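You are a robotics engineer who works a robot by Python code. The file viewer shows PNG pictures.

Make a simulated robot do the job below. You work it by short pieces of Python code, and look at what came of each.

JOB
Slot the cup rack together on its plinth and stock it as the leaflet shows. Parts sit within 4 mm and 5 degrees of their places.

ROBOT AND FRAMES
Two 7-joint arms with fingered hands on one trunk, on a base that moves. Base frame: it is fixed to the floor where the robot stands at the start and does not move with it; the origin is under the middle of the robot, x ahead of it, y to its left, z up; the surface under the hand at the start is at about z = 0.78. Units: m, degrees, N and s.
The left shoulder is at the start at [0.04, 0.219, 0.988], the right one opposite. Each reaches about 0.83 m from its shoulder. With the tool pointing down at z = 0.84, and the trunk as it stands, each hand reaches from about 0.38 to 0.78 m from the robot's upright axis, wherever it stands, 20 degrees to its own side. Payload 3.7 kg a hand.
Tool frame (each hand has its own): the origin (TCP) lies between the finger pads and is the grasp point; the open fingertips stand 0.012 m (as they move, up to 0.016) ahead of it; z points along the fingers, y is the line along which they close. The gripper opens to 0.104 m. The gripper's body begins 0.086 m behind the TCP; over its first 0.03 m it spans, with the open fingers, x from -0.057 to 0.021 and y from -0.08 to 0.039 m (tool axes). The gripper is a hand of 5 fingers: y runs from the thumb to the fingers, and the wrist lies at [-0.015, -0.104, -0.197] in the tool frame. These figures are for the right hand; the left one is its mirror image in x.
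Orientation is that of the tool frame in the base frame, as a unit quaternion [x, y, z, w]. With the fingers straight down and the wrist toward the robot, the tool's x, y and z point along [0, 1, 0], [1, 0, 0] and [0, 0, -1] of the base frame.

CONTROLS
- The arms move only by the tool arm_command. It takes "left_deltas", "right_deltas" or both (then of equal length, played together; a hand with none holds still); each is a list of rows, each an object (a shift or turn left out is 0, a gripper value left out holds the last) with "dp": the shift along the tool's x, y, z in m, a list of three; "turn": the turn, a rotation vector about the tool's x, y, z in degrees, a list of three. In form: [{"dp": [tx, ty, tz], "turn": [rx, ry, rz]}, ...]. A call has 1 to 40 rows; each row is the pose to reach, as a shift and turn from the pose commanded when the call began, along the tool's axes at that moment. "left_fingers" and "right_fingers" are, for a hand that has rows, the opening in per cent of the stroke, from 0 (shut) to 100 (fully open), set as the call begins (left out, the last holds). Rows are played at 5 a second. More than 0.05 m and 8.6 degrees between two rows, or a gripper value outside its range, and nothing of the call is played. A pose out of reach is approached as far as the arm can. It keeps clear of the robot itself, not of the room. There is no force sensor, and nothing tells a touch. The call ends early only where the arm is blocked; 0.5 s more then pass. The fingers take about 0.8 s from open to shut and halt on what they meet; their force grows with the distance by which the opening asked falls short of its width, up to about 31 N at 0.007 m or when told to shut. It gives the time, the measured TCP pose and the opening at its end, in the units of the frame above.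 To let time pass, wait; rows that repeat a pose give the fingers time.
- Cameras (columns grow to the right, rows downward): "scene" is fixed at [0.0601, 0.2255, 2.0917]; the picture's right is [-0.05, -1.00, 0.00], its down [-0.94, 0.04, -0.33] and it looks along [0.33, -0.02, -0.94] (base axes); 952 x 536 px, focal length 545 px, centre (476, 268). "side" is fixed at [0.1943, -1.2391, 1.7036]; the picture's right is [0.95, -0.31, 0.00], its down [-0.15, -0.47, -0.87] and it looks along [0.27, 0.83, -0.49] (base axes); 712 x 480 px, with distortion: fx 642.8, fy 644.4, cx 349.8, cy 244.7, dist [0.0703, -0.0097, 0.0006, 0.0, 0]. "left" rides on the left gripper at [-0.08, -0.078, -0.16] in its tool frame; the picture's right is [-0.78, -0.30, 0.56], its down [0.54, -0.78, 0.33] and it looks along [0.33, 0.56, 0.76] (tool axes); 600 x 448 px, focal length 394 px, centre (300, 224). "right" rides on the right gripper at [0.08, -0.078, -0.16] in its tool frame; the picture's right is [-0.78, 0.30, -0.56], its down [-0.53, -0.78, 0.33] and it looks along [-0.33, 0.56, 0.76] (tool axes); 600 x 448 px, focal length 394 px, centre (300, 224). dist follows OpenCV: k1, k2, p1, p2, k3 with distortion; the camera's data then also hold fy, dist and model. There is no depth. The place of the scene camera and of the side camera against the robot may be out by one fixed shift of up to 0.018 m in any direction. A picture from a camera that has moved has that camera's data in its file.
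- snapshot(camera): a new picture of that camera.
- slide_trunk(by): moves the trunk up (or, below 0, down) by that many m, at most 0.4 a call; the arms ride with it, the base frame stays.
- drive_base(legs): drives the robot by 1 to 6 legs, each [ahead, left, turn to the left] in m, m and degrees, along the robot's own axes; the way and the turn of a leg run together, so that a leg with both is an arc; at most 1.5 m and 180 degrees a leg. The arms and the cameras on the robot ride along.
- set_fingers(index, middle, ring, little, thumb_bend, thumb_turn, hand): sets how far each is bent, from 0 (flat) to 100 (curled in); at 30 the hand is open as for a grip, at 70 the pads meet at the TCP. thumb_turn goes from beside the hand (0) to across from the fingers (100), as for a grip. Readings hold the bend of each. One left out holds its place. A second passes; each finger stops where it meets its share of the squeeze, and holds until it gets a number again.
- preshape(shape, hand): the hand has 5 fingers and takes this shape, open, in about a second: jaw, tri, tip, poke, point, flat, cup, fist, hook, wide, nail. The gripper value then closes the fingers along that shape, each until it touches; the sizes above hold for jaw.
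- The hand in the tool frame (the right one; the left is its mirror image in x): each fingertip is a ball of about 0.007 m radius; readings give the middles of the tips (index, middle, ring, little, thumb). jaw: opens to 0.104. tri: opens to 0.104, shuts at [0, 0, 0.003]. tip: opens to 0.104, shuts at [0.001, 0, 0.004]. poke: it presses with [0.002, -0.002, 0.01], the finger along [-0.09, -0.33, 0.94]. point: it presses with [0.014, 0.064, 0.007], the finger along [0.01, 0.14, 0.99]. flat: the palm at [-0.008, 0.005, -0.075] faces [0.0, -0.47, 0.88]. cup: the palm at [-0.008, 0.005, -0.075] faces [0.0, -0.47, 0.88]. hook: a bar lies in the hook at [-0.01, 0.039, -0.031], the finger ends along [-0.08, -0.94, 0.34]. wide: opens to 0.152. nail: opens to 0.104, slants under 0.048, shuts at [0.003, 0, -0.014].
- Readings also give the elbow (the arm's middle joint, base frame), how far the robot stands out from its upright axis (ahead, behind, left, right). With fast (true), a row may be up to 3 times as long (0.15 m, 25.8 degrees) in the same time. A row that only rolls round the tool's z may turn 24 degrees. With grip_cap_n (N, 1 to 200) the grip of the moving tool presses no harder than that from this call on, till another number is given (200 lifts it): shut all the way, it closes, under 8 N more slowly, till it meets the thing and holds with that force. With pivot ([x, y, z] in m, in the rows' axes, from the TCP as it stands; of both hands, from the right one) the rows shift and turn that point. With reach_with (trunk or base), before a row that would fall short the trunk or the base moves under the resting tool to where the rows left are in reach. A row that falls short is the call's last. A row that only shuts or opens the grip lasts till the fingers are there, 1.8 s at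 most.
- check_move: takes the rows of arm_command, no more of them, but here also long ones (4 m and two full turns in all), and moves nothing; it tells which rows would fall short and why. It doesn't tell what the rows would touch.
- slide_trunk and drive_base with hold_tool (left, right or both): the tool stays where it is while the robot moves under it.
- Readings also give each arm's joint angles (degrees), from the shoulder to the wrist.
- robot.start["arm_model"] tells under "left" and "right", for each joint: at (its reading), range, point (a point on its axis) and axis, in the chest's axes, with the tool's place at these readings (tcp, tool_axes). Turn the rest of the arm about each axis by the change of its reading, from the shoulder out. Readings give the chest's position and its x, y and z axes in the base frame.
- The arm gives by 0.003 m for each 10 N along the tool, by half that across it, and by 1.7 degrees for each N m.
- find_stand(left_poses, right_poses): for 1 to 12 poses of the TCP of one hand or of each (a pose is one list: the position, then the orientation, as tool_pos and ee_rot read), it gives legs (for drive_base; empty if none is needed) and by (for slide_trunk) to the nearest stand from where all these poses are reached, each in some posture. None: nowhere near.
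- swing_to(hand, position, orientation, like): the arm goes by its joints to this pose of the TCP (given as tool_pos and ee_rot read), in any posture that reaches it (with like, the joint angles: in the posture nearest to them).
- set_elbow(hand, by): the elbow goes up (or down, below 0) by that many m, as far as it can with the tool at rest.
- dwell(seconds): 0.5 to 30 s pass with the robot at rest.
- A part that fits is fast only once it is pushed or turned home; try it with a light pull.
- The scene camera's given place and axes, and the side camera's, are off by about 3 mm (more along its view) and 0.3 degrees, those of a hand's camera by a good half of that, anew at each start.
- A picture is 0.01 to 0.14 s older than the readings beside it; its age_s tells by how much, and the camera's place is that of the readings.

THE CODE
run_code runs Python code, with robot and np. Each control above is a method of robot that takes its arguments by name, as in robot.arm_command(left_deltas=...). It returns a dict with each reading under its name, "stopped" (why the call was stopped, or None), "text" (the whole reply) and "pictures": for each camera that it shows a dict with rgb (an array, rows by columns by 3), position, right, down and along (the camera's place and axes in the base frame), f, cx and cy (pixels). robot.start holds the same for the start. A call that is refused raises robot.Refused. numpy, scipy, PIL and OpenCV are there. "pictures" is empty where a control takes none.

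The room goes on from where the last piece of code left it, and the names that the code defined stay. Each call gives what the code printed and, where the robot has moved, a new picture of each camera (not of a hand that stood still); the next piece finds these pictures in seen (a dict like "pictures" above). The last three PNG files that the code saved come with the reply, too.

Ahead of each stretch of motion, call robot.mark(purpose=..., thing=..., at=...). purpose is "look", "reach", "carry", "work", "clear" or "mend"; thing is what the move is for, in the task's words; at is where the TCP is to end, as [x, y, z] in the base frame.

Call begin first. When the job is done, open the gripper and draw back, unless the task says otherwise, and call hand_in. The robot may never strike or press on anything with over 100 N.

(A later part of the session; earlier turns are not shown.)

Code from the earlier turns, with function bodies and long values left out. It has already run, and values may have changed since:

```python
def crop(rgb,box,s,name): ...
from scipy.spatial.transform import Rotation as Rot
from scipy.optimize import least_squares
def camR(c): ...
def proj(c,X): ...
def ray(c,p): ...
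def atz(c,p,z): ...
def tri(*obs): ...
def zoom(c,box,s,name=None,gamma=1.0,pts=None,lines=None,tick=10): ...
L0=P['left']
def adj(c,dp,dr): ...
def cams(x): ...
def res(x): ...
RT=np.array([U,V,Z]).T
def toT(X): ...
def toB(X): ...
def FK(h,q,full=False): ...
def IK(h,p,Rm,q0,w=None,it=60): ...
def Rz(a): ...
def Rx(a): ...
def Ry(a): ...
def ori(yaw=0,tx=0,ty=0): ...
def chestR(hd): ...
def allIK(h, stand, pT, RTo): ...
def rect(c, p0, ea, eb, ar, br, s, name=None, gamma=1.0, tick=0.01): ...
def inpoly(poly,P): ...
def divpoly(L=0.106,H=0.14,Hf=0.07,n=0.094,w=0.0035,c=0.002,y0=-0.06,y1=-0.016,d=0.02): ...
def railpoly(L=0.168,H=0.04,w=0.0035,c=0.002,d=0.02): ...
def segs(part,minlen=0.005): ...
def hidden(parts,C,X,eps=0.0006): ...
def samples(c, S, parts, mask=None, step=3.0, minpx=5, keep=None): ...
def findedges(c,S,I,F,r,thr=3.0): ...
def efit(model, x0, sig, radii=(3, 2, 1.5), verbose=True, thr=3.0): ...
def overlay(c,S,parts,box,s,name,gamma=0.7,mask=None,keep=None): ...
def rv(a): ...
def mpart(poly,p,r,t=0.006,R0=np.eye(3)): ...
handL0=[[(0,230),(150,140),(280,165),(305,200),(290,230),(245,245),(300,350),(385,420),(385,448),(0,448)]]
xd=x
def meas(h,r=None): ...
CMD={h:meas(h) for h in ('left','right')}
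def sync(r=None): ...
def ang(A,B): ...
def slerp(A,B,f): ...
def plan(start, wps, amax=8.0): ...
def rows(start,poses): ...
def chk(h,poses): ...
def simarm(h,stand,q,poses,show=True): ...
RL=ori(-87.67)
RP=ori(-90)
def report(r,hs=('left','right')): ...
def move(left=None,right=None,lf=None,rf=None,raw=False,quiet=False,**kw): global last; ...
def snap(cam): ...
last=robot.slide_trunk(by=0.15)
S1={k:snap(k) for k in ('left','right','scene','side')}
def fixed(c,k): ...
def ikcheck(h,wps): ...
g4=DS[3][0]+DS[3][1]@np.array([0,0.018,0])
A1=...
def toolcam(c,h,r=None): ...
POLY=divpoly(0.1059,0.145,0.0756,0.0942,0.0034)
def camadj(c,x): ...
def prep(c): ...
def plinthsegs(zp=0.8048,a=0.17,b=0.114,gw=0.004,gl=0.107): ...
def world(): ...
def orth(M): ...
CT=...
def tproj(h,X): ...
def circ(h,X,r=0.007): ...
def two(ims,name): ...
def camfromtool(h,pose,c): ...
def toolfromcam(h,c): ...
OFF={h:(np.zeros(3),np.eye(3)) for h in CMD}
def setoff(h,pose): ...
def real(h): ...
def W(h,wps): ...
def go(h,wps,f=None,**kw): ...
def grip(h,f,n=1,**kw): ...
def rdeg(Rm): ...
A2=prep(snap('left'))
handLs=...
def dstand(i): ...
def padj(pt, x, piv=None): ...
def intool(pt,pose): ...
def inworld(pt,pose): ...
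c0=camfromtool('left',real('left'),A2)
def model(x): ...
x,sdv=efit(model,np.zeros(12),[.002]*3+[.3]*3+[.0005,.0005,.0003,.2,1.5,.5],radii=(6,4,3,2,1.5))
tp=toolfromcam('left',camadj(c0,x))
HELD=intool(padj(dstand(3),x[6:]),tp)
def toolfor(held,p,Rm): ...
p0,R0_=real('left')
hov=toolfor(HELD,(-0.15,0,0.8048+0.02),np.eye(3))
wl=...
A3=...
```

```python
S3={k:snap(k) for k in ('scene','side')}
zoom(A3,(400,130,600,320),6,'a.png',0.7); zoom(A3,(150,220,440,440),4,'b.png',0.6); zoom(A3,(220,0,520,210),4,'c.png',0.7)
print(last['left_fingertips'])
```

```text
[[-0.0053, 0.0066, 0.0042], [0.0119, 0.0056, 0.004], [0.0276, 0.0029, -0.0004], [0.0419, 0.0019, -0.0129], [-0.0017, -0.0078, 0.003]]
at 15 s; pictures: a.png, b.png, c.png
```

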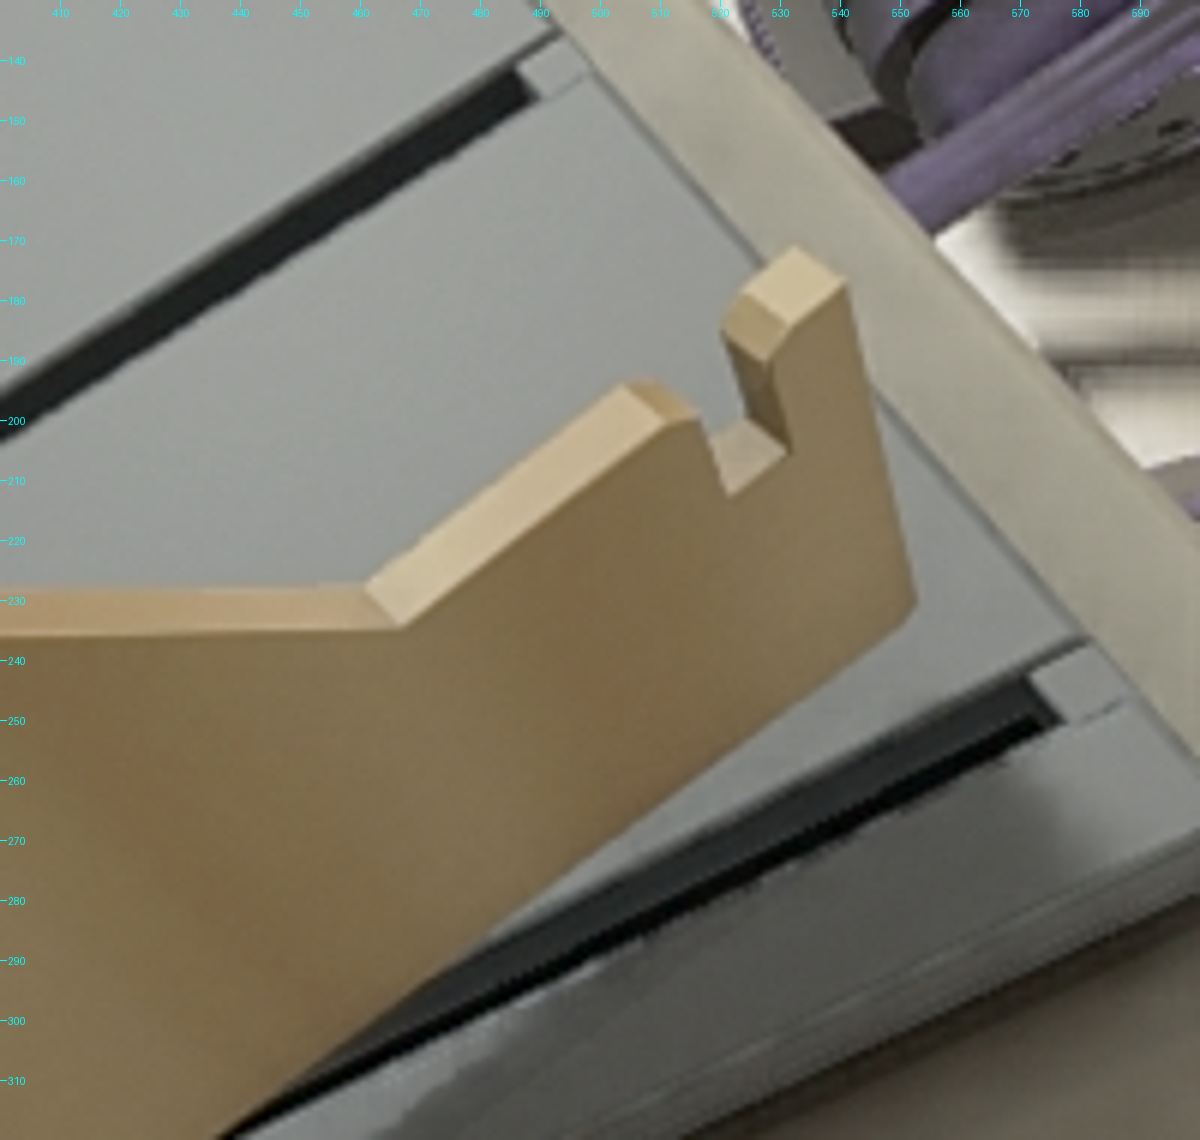

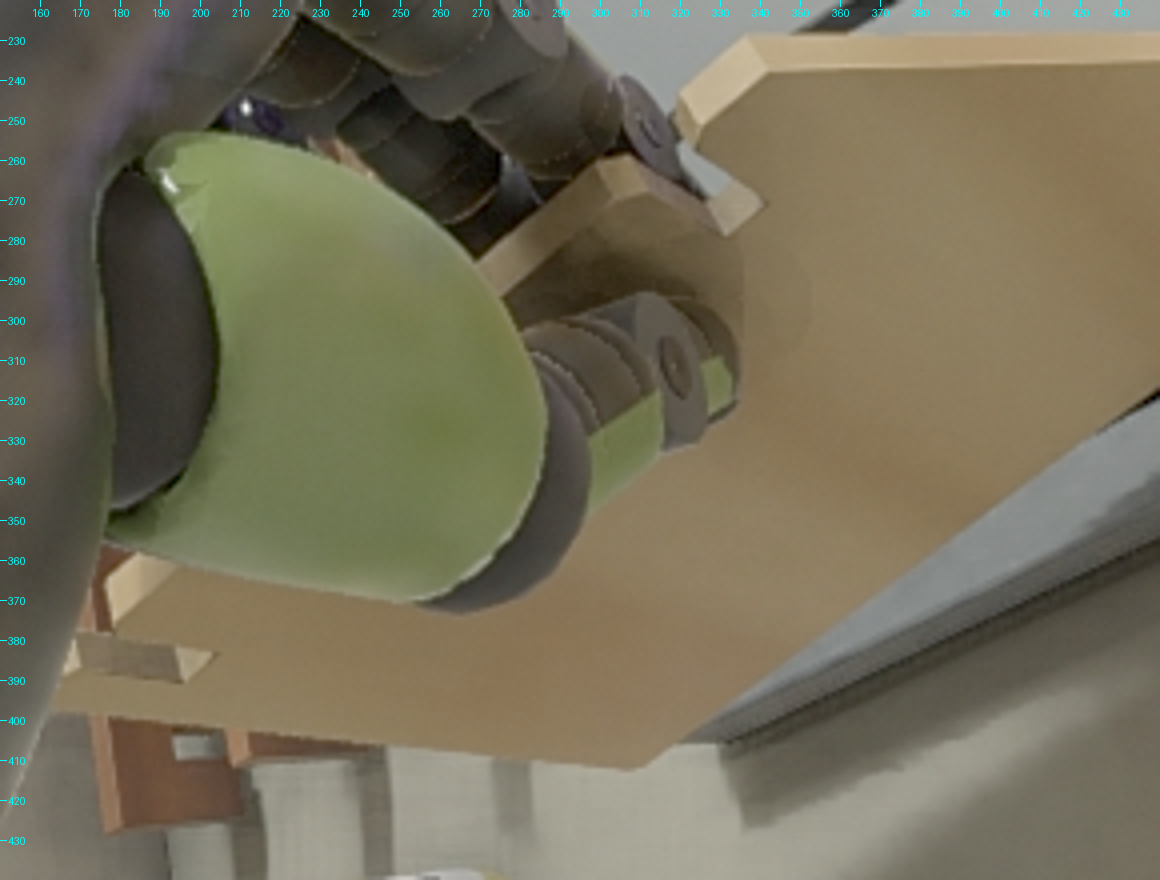

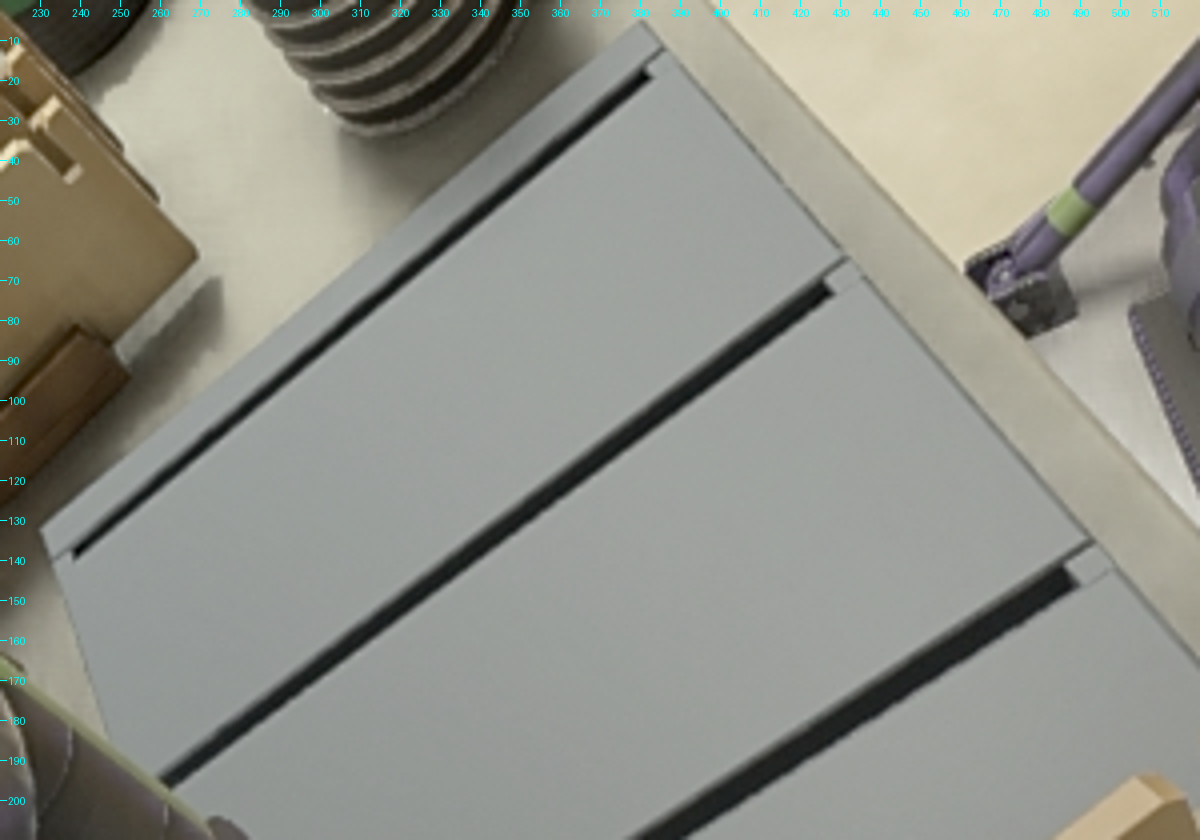

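```python
def dpoly(zb=0.0,cb=0.002):
    P=divpoly(0.1059,0.145,0.0756,0.0942,0.0034); L=0.1059
    return np.vstack([[(-L,zb+cb),(-L+cb,zb),(L-cb,zb),(L,zb+cb)],P[2:]])
def pfit(c,pt,pairs,sig=(.01,.01,.01,10,10,10),piv=None):
    X=np.array([a for a,b in pairs]); q=np.array([b for a,b in pairs]); sig=np.array(sig)
    def f(z):
        p=padj(pt,z*sig,piv); return np.r_[(proj(c,toB(X@p['R'].T+p['p']))-q).ravel()/0.7,z]
    s=least_squares(f,np.zeros(6)); print('pfit res',np.round(s.fun[:-6]*0.7,1)); return padj(pt,s.x*sig,piv)
c0=camfromtool('left',real('left'),A3)
b0=pfit(c0,inworld(HELD,real('left')),[((-.003,-.1059,.0756),(541,177.2)),((-.003,-.06,.0756),(466.8,234.3)),((-.003,-.016,.145),(342,237.8)),((-.003,-.0034,.125),(341.5,271)),((-.003,.0034,.125),(332,278.8)),((-.003,.0908,.125),(204.3,383.5)),((-.003,.0976,.125),(195.8,390.5))])
print(b0['p'],rdeg(b0['R']))
handLs=[[(0,250),(150,140),(230,150),(300,205),(322,250),(318,262),(295,262),(278,298),(335,290),(342,335),(300,360),(265,382),(175,365),(140,448),(0,448)]]
def model(x):
    b=padj(dict(b0,poly=dpoly(x[12],x[13])),x[6:12]); PS=plinthsegs(0.8048,*x[14:18]); st=[dstand(i) for i in range(3)]
    return [(camadj(c0,x),np.concatenate([segs(b),PS]),[b]+st,handLs,None),
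            (camadj(S1['left'],x[18:24]),PS,[],handL0,None),(camadj(L0,x[24:30]),PS,[],handL0,None)]
x0=np.r_[np.zeros(12),0.002,0.002,0.17,0.114,0.004,0.107,-.001,-.001,.004,-.1,-.07,.15,-.001,.0024,.0037,-.35,-.2,.17]
sg=[.004]*3+[.4]*3+[.002]*3+[1]*3+[.002,.001,.001,.001,.0005,.0007]+([.003]*3+[.3]*3)*2
x,sdv=efit(model,x0,sg,radii=(7,4,3,2,1.5)); print(x[:6],sdv[:6]); print(x[12:18]*1000,sdv[12:18]*1000); print(x[18:])
m=model(x); b=m[0][2][0]; print(b['p'],rdeg(b['R']),sdv[6:12])
overlay(*m[0][:3],(220,0,600,430),3,'a.png'); overlay(*m[0][:3],(440,130,600,300),7,'b.png')
```

```text
pfit res [-0.1 -0.3  0.   0.2  0.2 -0.3  0.6 -0.3 -0.8  0.8  0.2 -0.3 -0.2  0. ]
[-0.1554  0.0037  0.8251] [2.13 4.83 9.49]
n,med [(1142, 0.18), (538, 0.16), (547, 0.2)]
[ 0.0009  0.0009 -0.0042 -0.0439  0.1504  0.3713] [0.0002 0.0005 0.0004 0.0589 0.0575 0.0277]
[  3.7386   1.9999 169.5377 113.9687   3.6539 106.3929] [0.3567 1.     0.0697 0.169  0.0224 0.2159]
[ 0.     -0.0008  0.0009 -0.0209  0.0777  0.2049 -0.0012 -0.0001  0.0009  0.0882 -0.2444  0.1896]
[-0.156   0.0047  0.8204] [2.07 5.07 9.93] [0.0001 0.0002 0.0004 0.0825 0.0878 0.0401]
at 15 s; pictures: a.png, b.png
```

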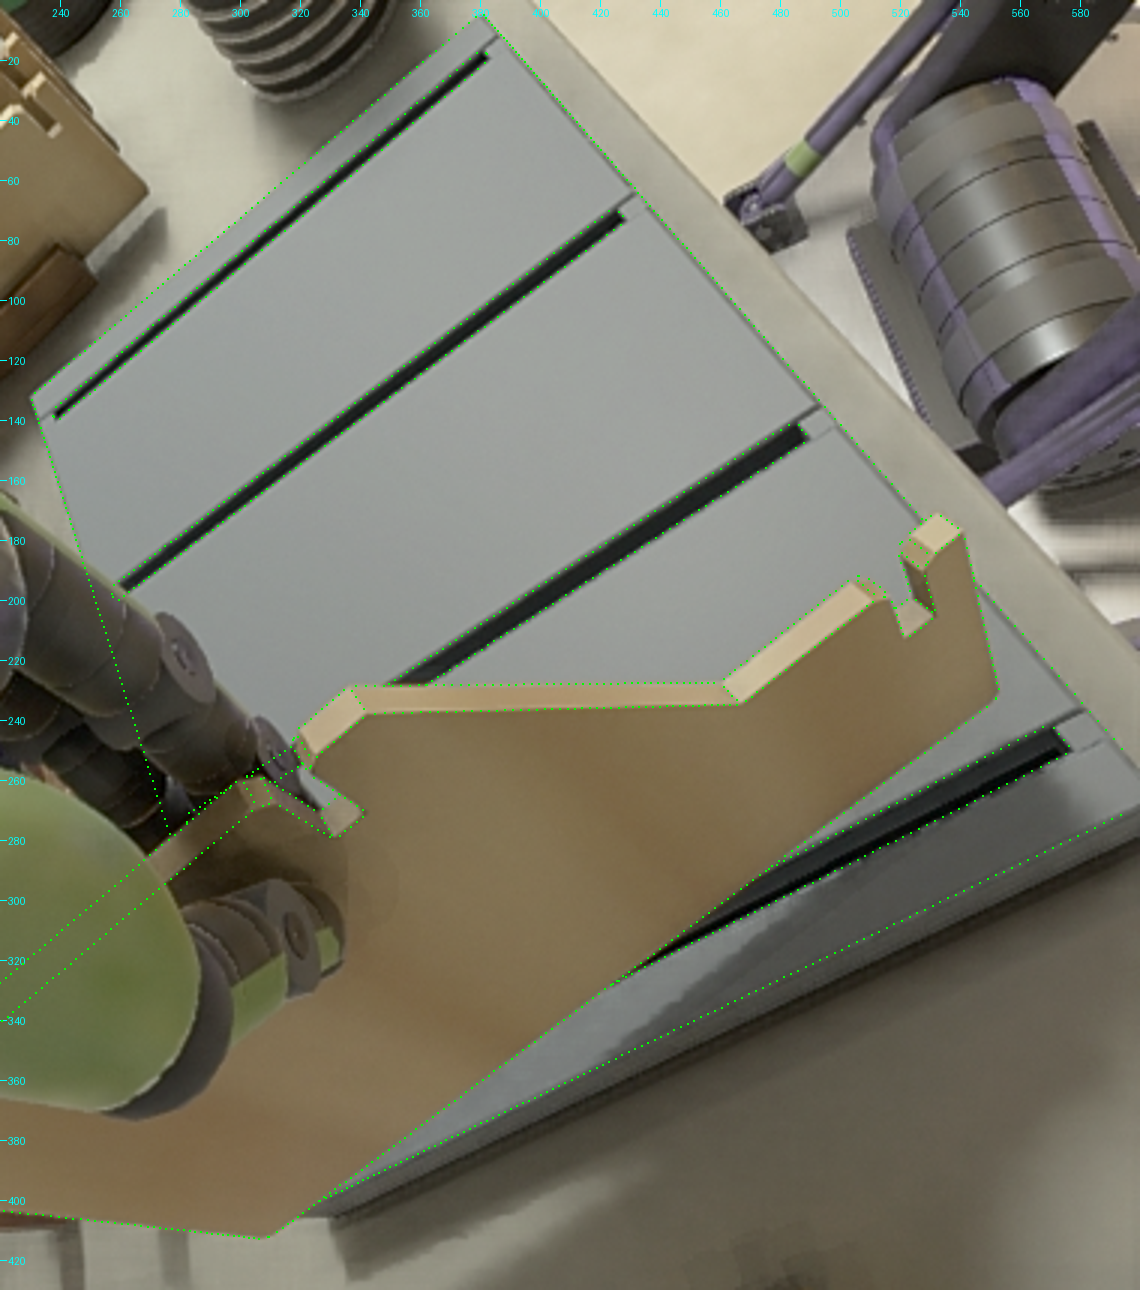

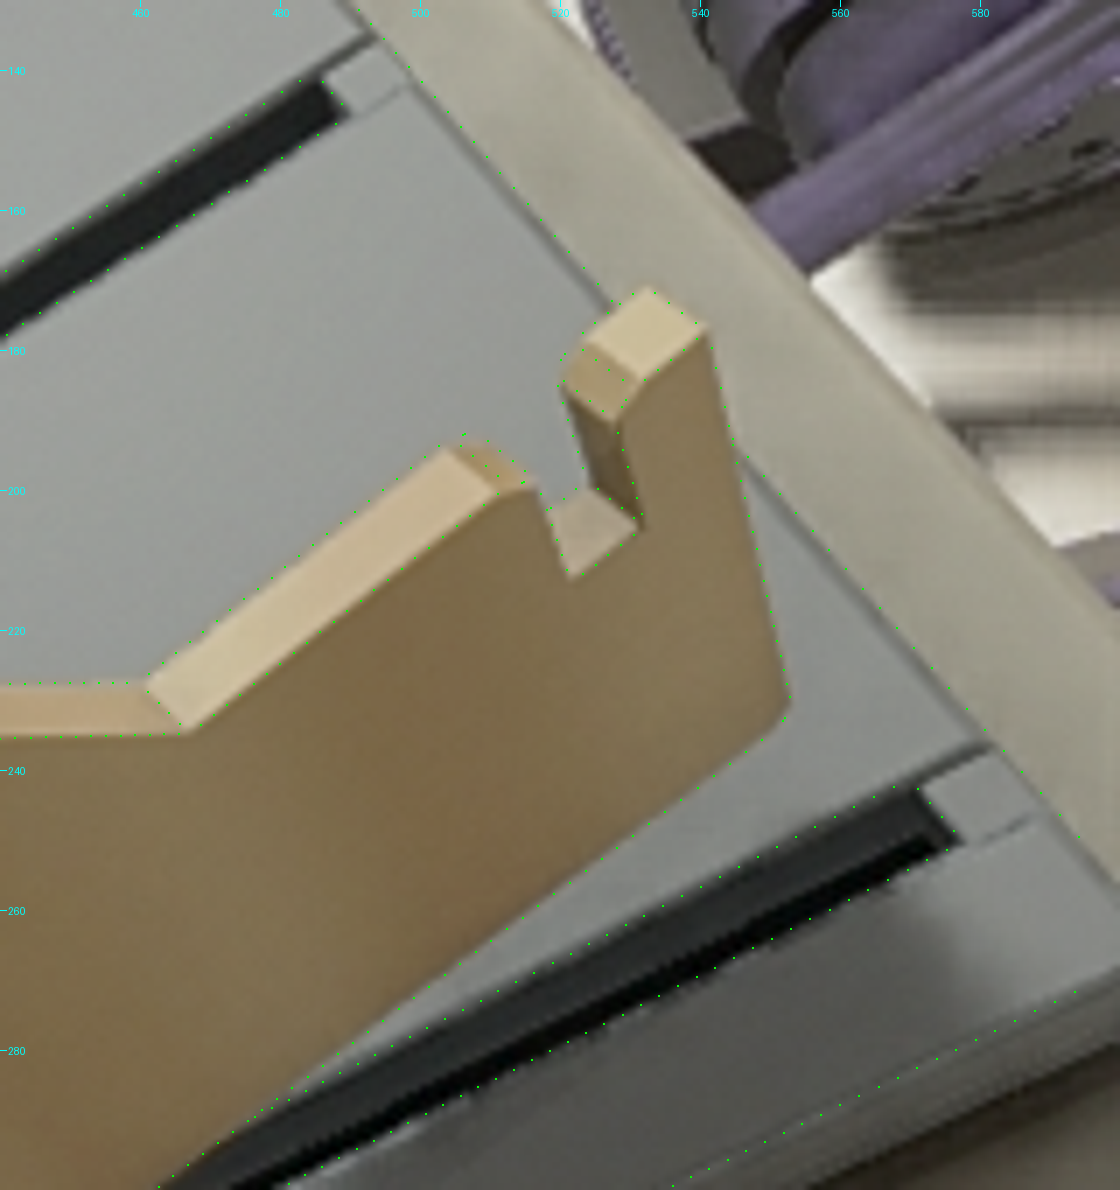

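```python
ZP=0.8048
POLY2=dpoly(0.0037,0.002); PS=plinthsegs(ZP,0.1695,0.114,0.00365,0.1064)
PLACED=[]
def fitheld(h,c,held,mask,radii=(5,3,2,1.5),sigp=(.0015,.0015,.0015,1.5,2,2),extra=None,name='a.png',box=(220,0,600,430),upd=True,piv=(0,0.018,0.122),occl=[],keep=None):
    c0=camfromtool(h,real(h),c); b0=inworld(held,real(h))
    def model(x):
        cc=camadj(c0,x); b=inworld(intool(padj(b0,x[6:12],piv),real(h)),toolfromcam(h,cc))
        return [(cc,np.concatenate([segs(b),PS]+([] if extra is None else [extra])),[b]+PLACED+occl,mask,keep)]
    x,sdv=efit(model,np.zeros(12),[.002]*3+[.3]*3+list(sigp),radii=radii)
    m=model(x)[0]; b=m[2][0]; tp=toolfromcam(h,m[0]); print('part',np.round(b['p']*1000,1),rdeg(b['R']),'slip',np.round(x[6:9]*1000,1),np.round(x[9:],2),'sd',np.round(sdv[:3]*1000,1))
    if name: overlay(*m[:3],box,3,name)
    if upd: setoff(h,tp)
    return intool(b,tp),b,m[0]
tp=toolfromcam('left',m[0][0]); setoff('left',tp); HELD=intool(dict(b,poly=POLY2),tp)
t=toolfor(HELD,(-0.15,0,ZP-0.003+0.008),np.eye(3))
go('left',[(t[0],t[1],0.012)])
A4=prep(snap('left')); HELD,b,cc=fitheld('left',A4,HELD,handLs)
```

```text
off left [-0.3 -0.9  3.7] [0.19 0.25 0.34]
rows 3
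t 16.5 stopped None
left p [-0.15    0.0169  0.9318] err mm [ 1.1 -2.3  1.7] deg [-0.03 -0.09 -0.12] w 0.0 bend [69.0, 70.0, 71.0, 72.0, 69.0, 100.0] q [  48.  109.  -67.   95.  143.  -83. -107.] elb [-0.26 -0.22  1.21]
n,med [(1051, 0.2)]
part [-148.7   -0.3  809.5] [-0.15 -0.11 -0.08] slip [ 0.   0.2 -0. ] [-0.05  0.15  0.09] sd [0.1 0.5 0.3]
off left [ 0.8 -1.   3.4] [ 0.1  -0.01  0.17]
at 16 s; pictures: scene, left, side, a.png
```

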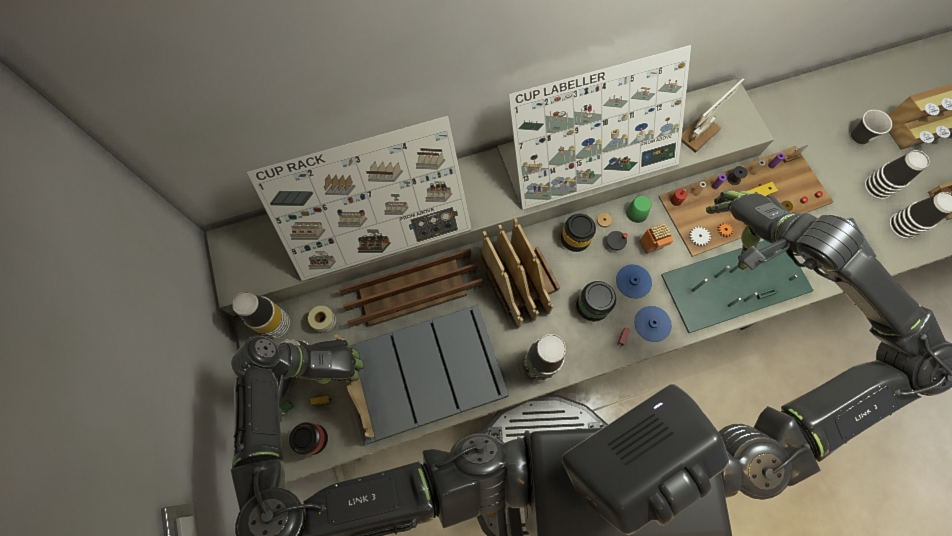

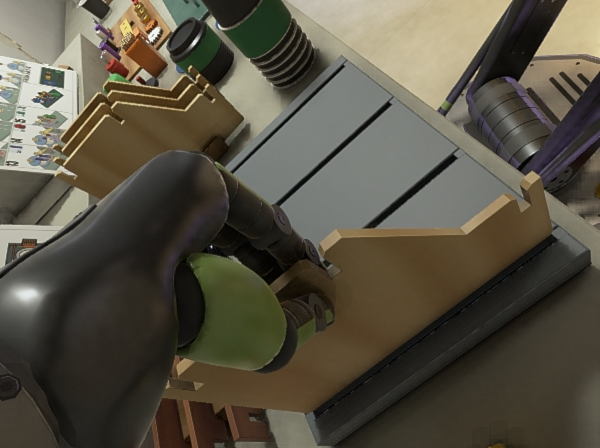

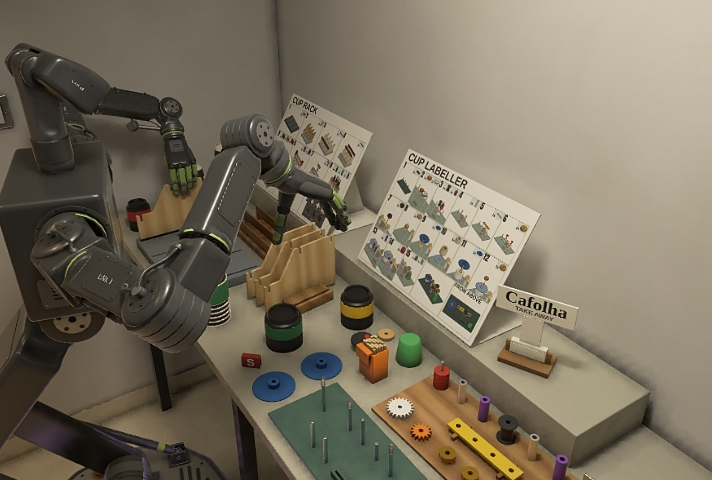

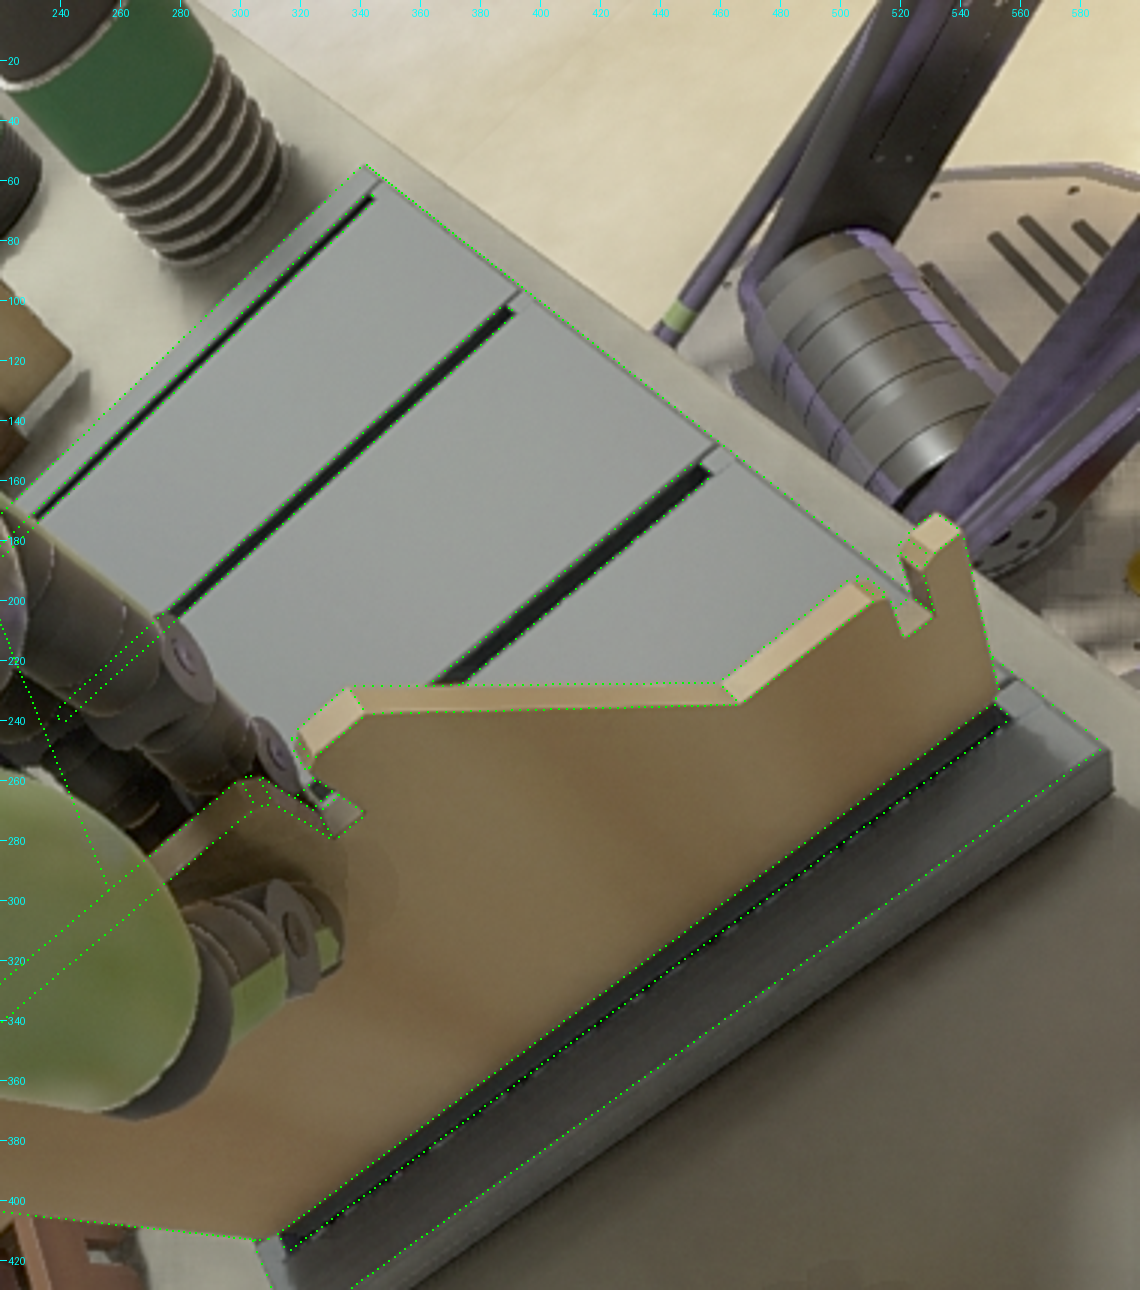

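```python
def tgt(held,p,Rm=np.eye(3),step=0.004,bl=0.0):
    t=toolfor(held,p,Rm); return (t[0],t[1],step,bl)
go('left',[tgt(HELD,(-0.15,0,ZP-0.003+0.005)),tgt(HELD,(-0.15,0,ZP-0.003-0.007),step=0.003)])
A5=prep(snap('left')); 
abv=lambda X,I:X[:,2]>ZP-0.0003
HELD,b,cc=fitheld('left',A5,HELD,handLs,keep=abv)
```

```text
rows 5
t 17.8 stopped None
left p [-0.1514  0.0175  0.9166] err mm [ 0.8 -1.6  1.1] deg [-0.16 -0.08 -0.09] w 0.0 bend [69.0, 70.0, 71.0, 72.0, 69.0, 100.0] q [  47.  108.  -69.   95.  143.  -81. -108.] elb [-0.26 -0.22  1.21]
n,med [(867, 0.15)]
part [-151.1   -0.1  795.6] [-0.31  0.15 -0.14] slip [-0.   0.1  0.1] [-0.14  0.13 -0.13] sd [0.1 0.5 0.3]
off left [ 0.1 -0.5  4.1] [-0.07  0.01  0.16]
at 18 s; pictures: scene, left, side, a.png
```

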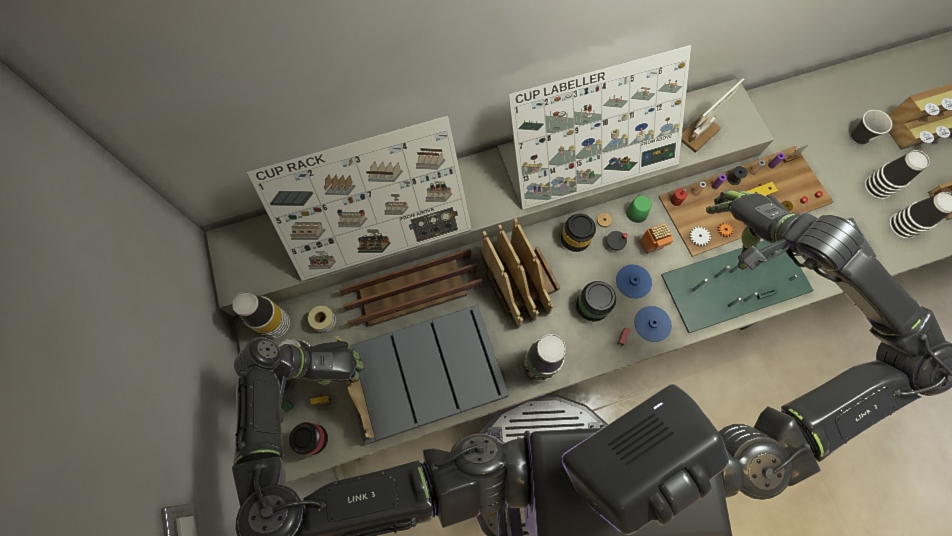

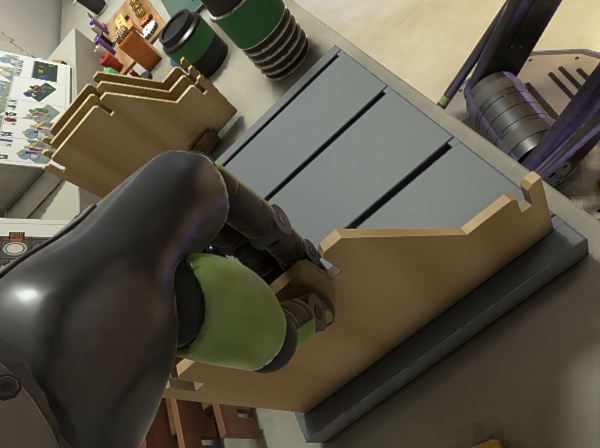

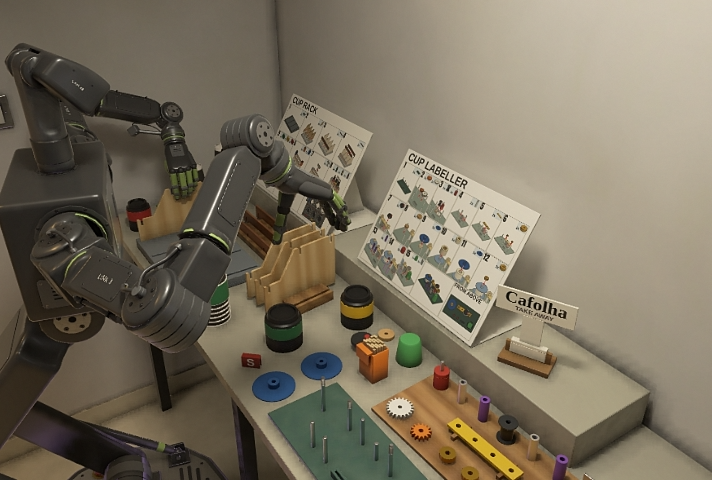

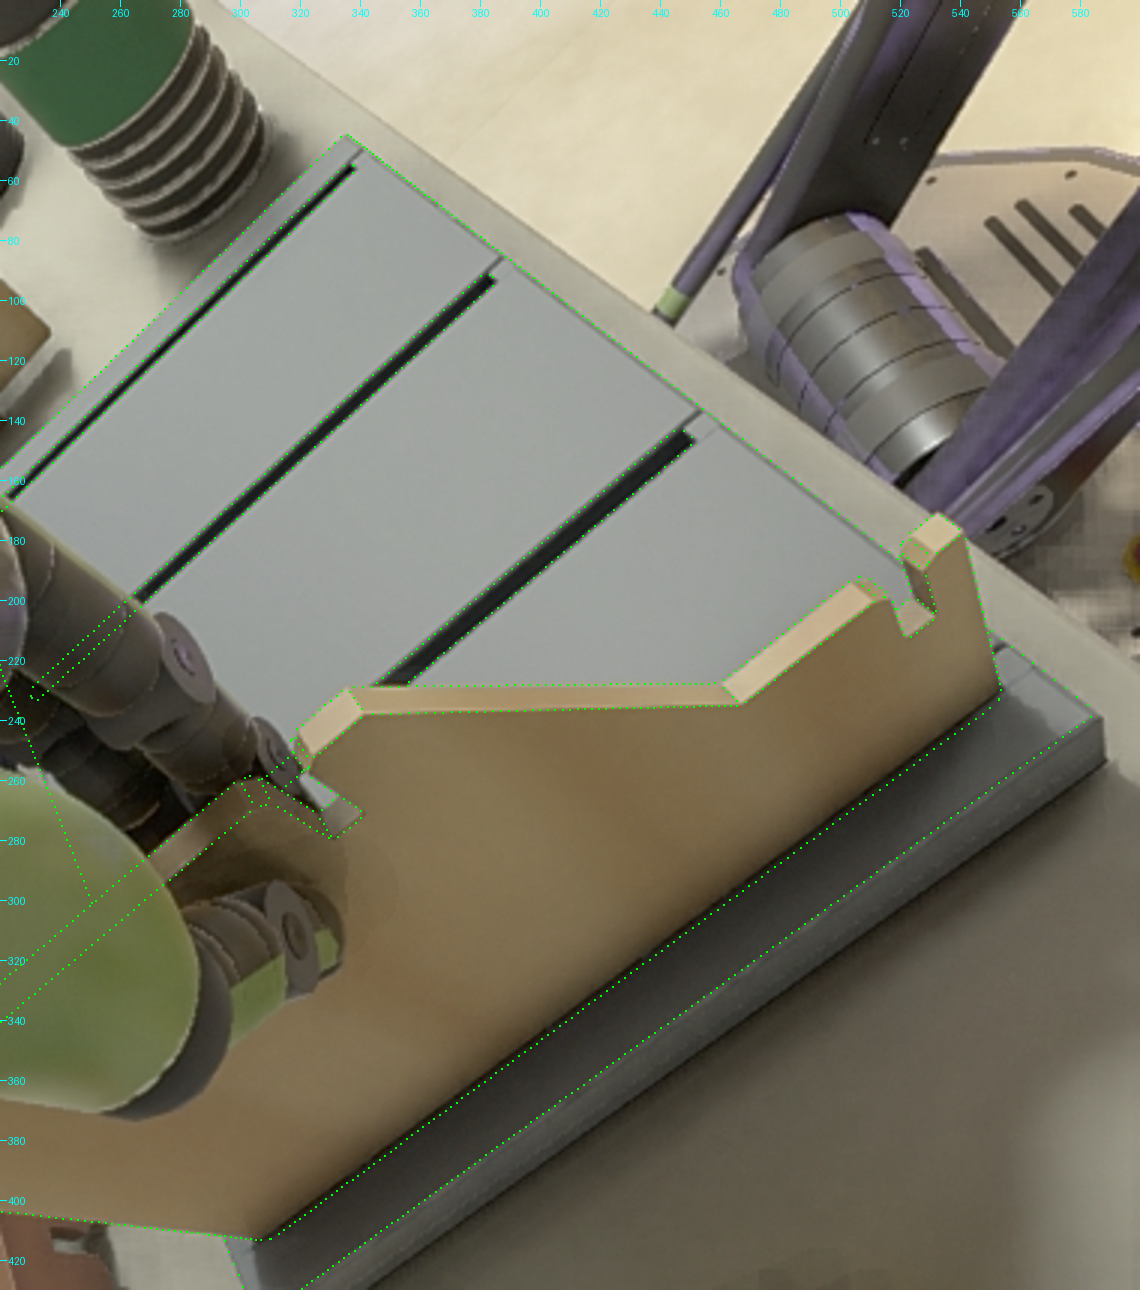

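```python
go('left',[tgt(HELD,(-0.1503,0,ZP-0.003-0.0145),step=0.003)])
A6=prep(snap('left')); HELD,b,cc=fitheld('left',A6,HELD,handLs,keep=abv,name=None)
zoom(A6,(250,200,600,448),4,'a.png',0.5)
```

```text
rows 3
t 18.9 stopped None
left p [-0.1517  0.0171  0.9095] err mm [ 0.  -1.4  2.3] deg [ 0.09 -0.06 -0.1 ] w 0.0 bend [69.0, 70.0, 71.0, 72.0, 69.0, 100.0] q [  47.  108.  -70.   95.  143.  -80. -110.] elb [-0.26 -0.22  1.21]
n,med [(880, 0.16)]
part [-151.2    0.9  787.2] [ 0.25  0.22 -0.17] slip [-0.1  0.  -0.1] [ 0.09  0.23 -0.08] sd [0.1 0.4 0.3]
off left [-0.3 -0.1  4.1] [0.09 0.   0.07]
at 19 s; pictures: scene, left, side, a.png
```

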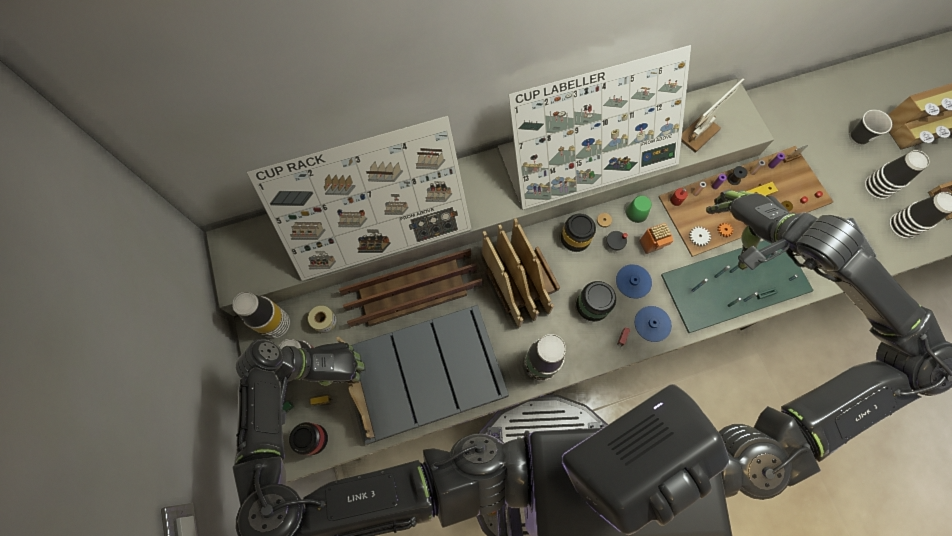

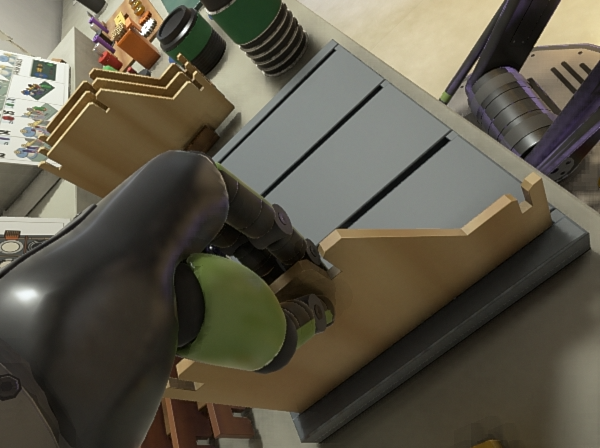

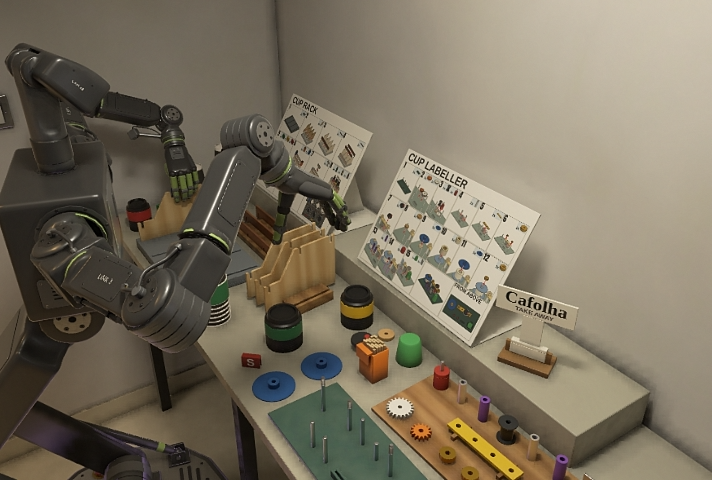

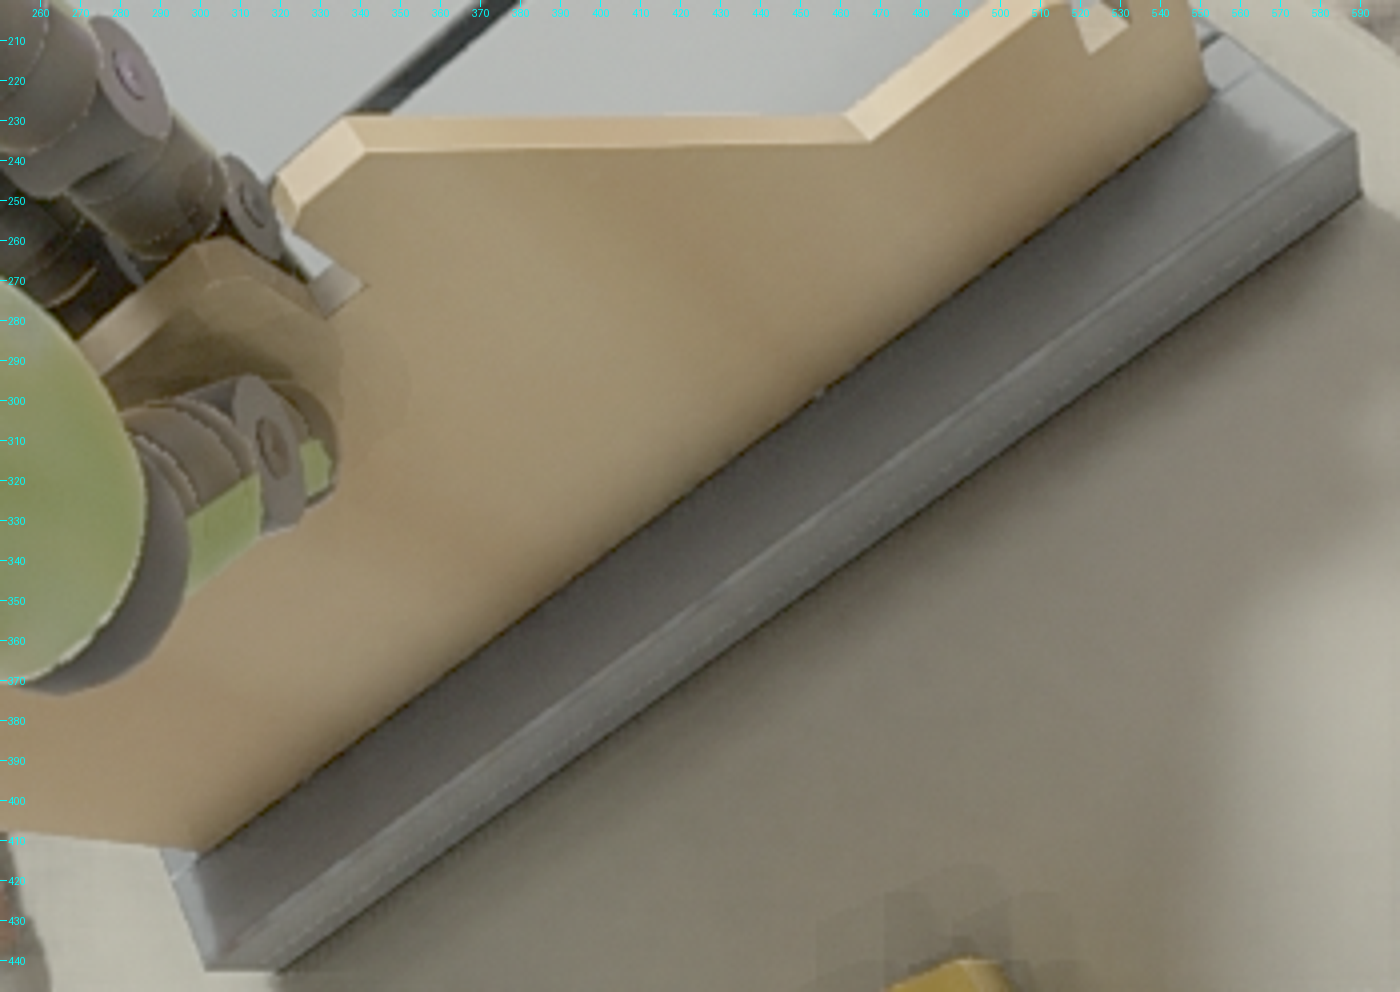

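```python
rect(cc,(-0.17,0,0),(0,1,0),(0,0,1),(-0.13,0.13),(0.765,0.815),5,'b.png',0.5,0.005)
go('left',[tgt(HELD,(-0.1509,0.0003,ZP-0.003-0.0195),step=0.003)])
A7=prep(snap('left')); HELD,b,cc=fitheld('left',A7,HELD,handLs,keep=abv,name=None)
```

```text
rows 2
t 19.5 stopped None
left p [-0.1509  0.0167  0.9081] err mm [ 1.  -1.7  5.8] deg [ 0.54  0.   -0.25] w 0.0 bend [69.0, 70.0, 71.0, 72.0, 69.0, 100.0] q [  47.  108.  -71.   95.  144.  -79. -110.] elb [-0.26 -0.21  1.2 ]
n,med [(880, 0.17)]
part [-151.2    0.1  786.5] [ 0.02  0.57 -0.14] slip [-0.   0.   0.5] [-0.31  0.41 -0.06] sd [0.1 0.4 0.3]
off left [ 0.7 -0.4  7.8] [ 0.42  0.17 -0.02]
at 19 s; pictures: scene, side, b.png
```

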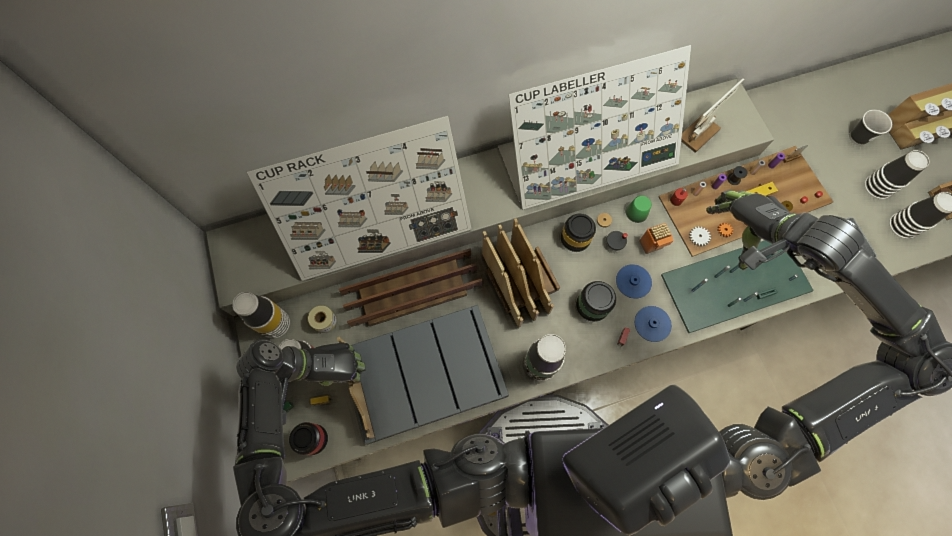

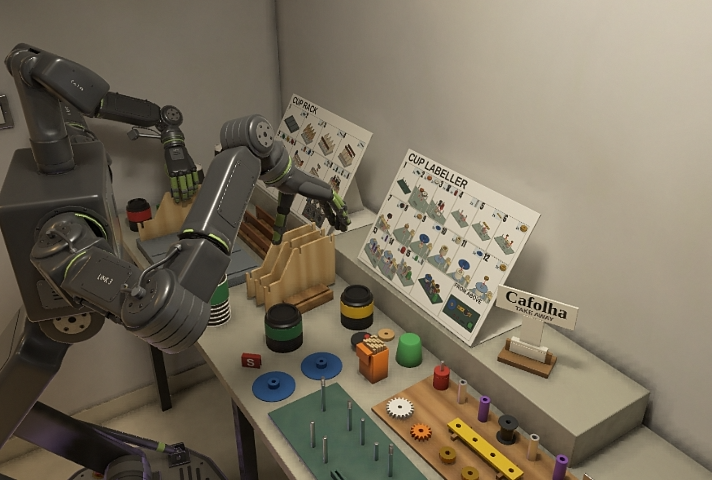

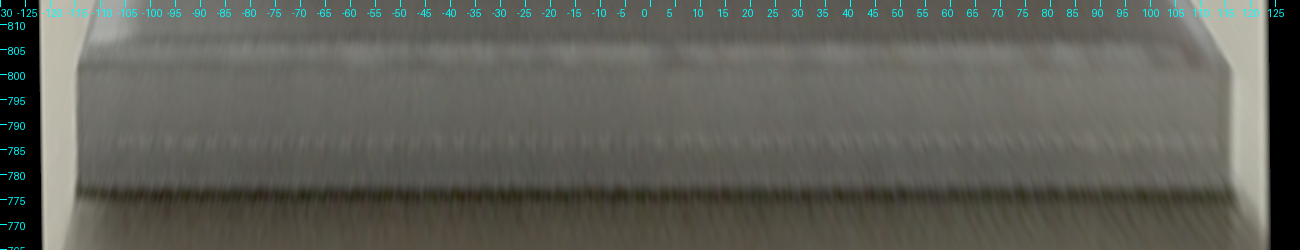

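```python
PLACED=[dict(poly=POLY2,t=0.006,R=np.eye(3),p=np.array([-0.15,0,0.7865]))]
OFF['left']=(np.array([-0.0003,-0.0003,0.004]),rv([0.09,0,0.1]))
robot.mark(purpose='clear',thing='first divider',at=list(toB(real('left')[0]+[0,0,0.08])))
last=robot.preshape(shape='tri',hand='left'); report(last,('left',))
last=robot.slide_trunk(by=0.08)
for h in CMD: CMD[h]=(CMD[h][0]+[0,0,0.08],CMD[h][1])
report(last); print(last['left_fingertips'],last['trunk travel left (down, up)'],last['chest position'])
A8=prep(snap('left'))
```

```text
t 20.4 stopped None
left p [-0.1503  0.0174  0.9038] err mm [ 1.5 -1.1  1.5] deg [-0.1   0.39  0.17] w 0.0966 bend [35.0, 34.0, 93.0, 94.0, 34.0, 99.0] q [  47.  108.  -71.   95.  143.  -79. -110.] elb [-0.26 -0.22  1.2 ]
t 22.2 stopped None
left p [-0.1508  0.0179  0.9827] err mm [ 1.1 -0.5  0.4] deg [-0.04  0.14  0.41] w 0.0988 bend [31.0, 30.0, 95.0, 96.0, 12.0, 97.0] q [  46.  108.  -70.   95.  144.  -78. -110.] elb [-0.26 -0.22  1.28]
right p [ 0.6178 -0.0002  1.2319] err mm [-2.2 -0.2  1.9] deg [-0.09 -0.07 -0.11] w 0.1035 bend [30.0, 30.0, 30.0, 30.0, 30.0, 97.0] q [ 109.   65.  -70.  114.  -88.   90. -145.] elb [ 0.78 -0.31  1.28]
[[-0.0094, 0.057, 0.0034], [0.0091, 0.0591, 0.0036], [0.0247, -0.0068, -0.0555], [0.0362, -0.0089, -0.0611], [0.0007, -0.0603, 0.0007]] [-0.46, 0.011] [0.0016, 0.0015, 1.2231]
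at 22 s; pictures: scene, right, left, side
```

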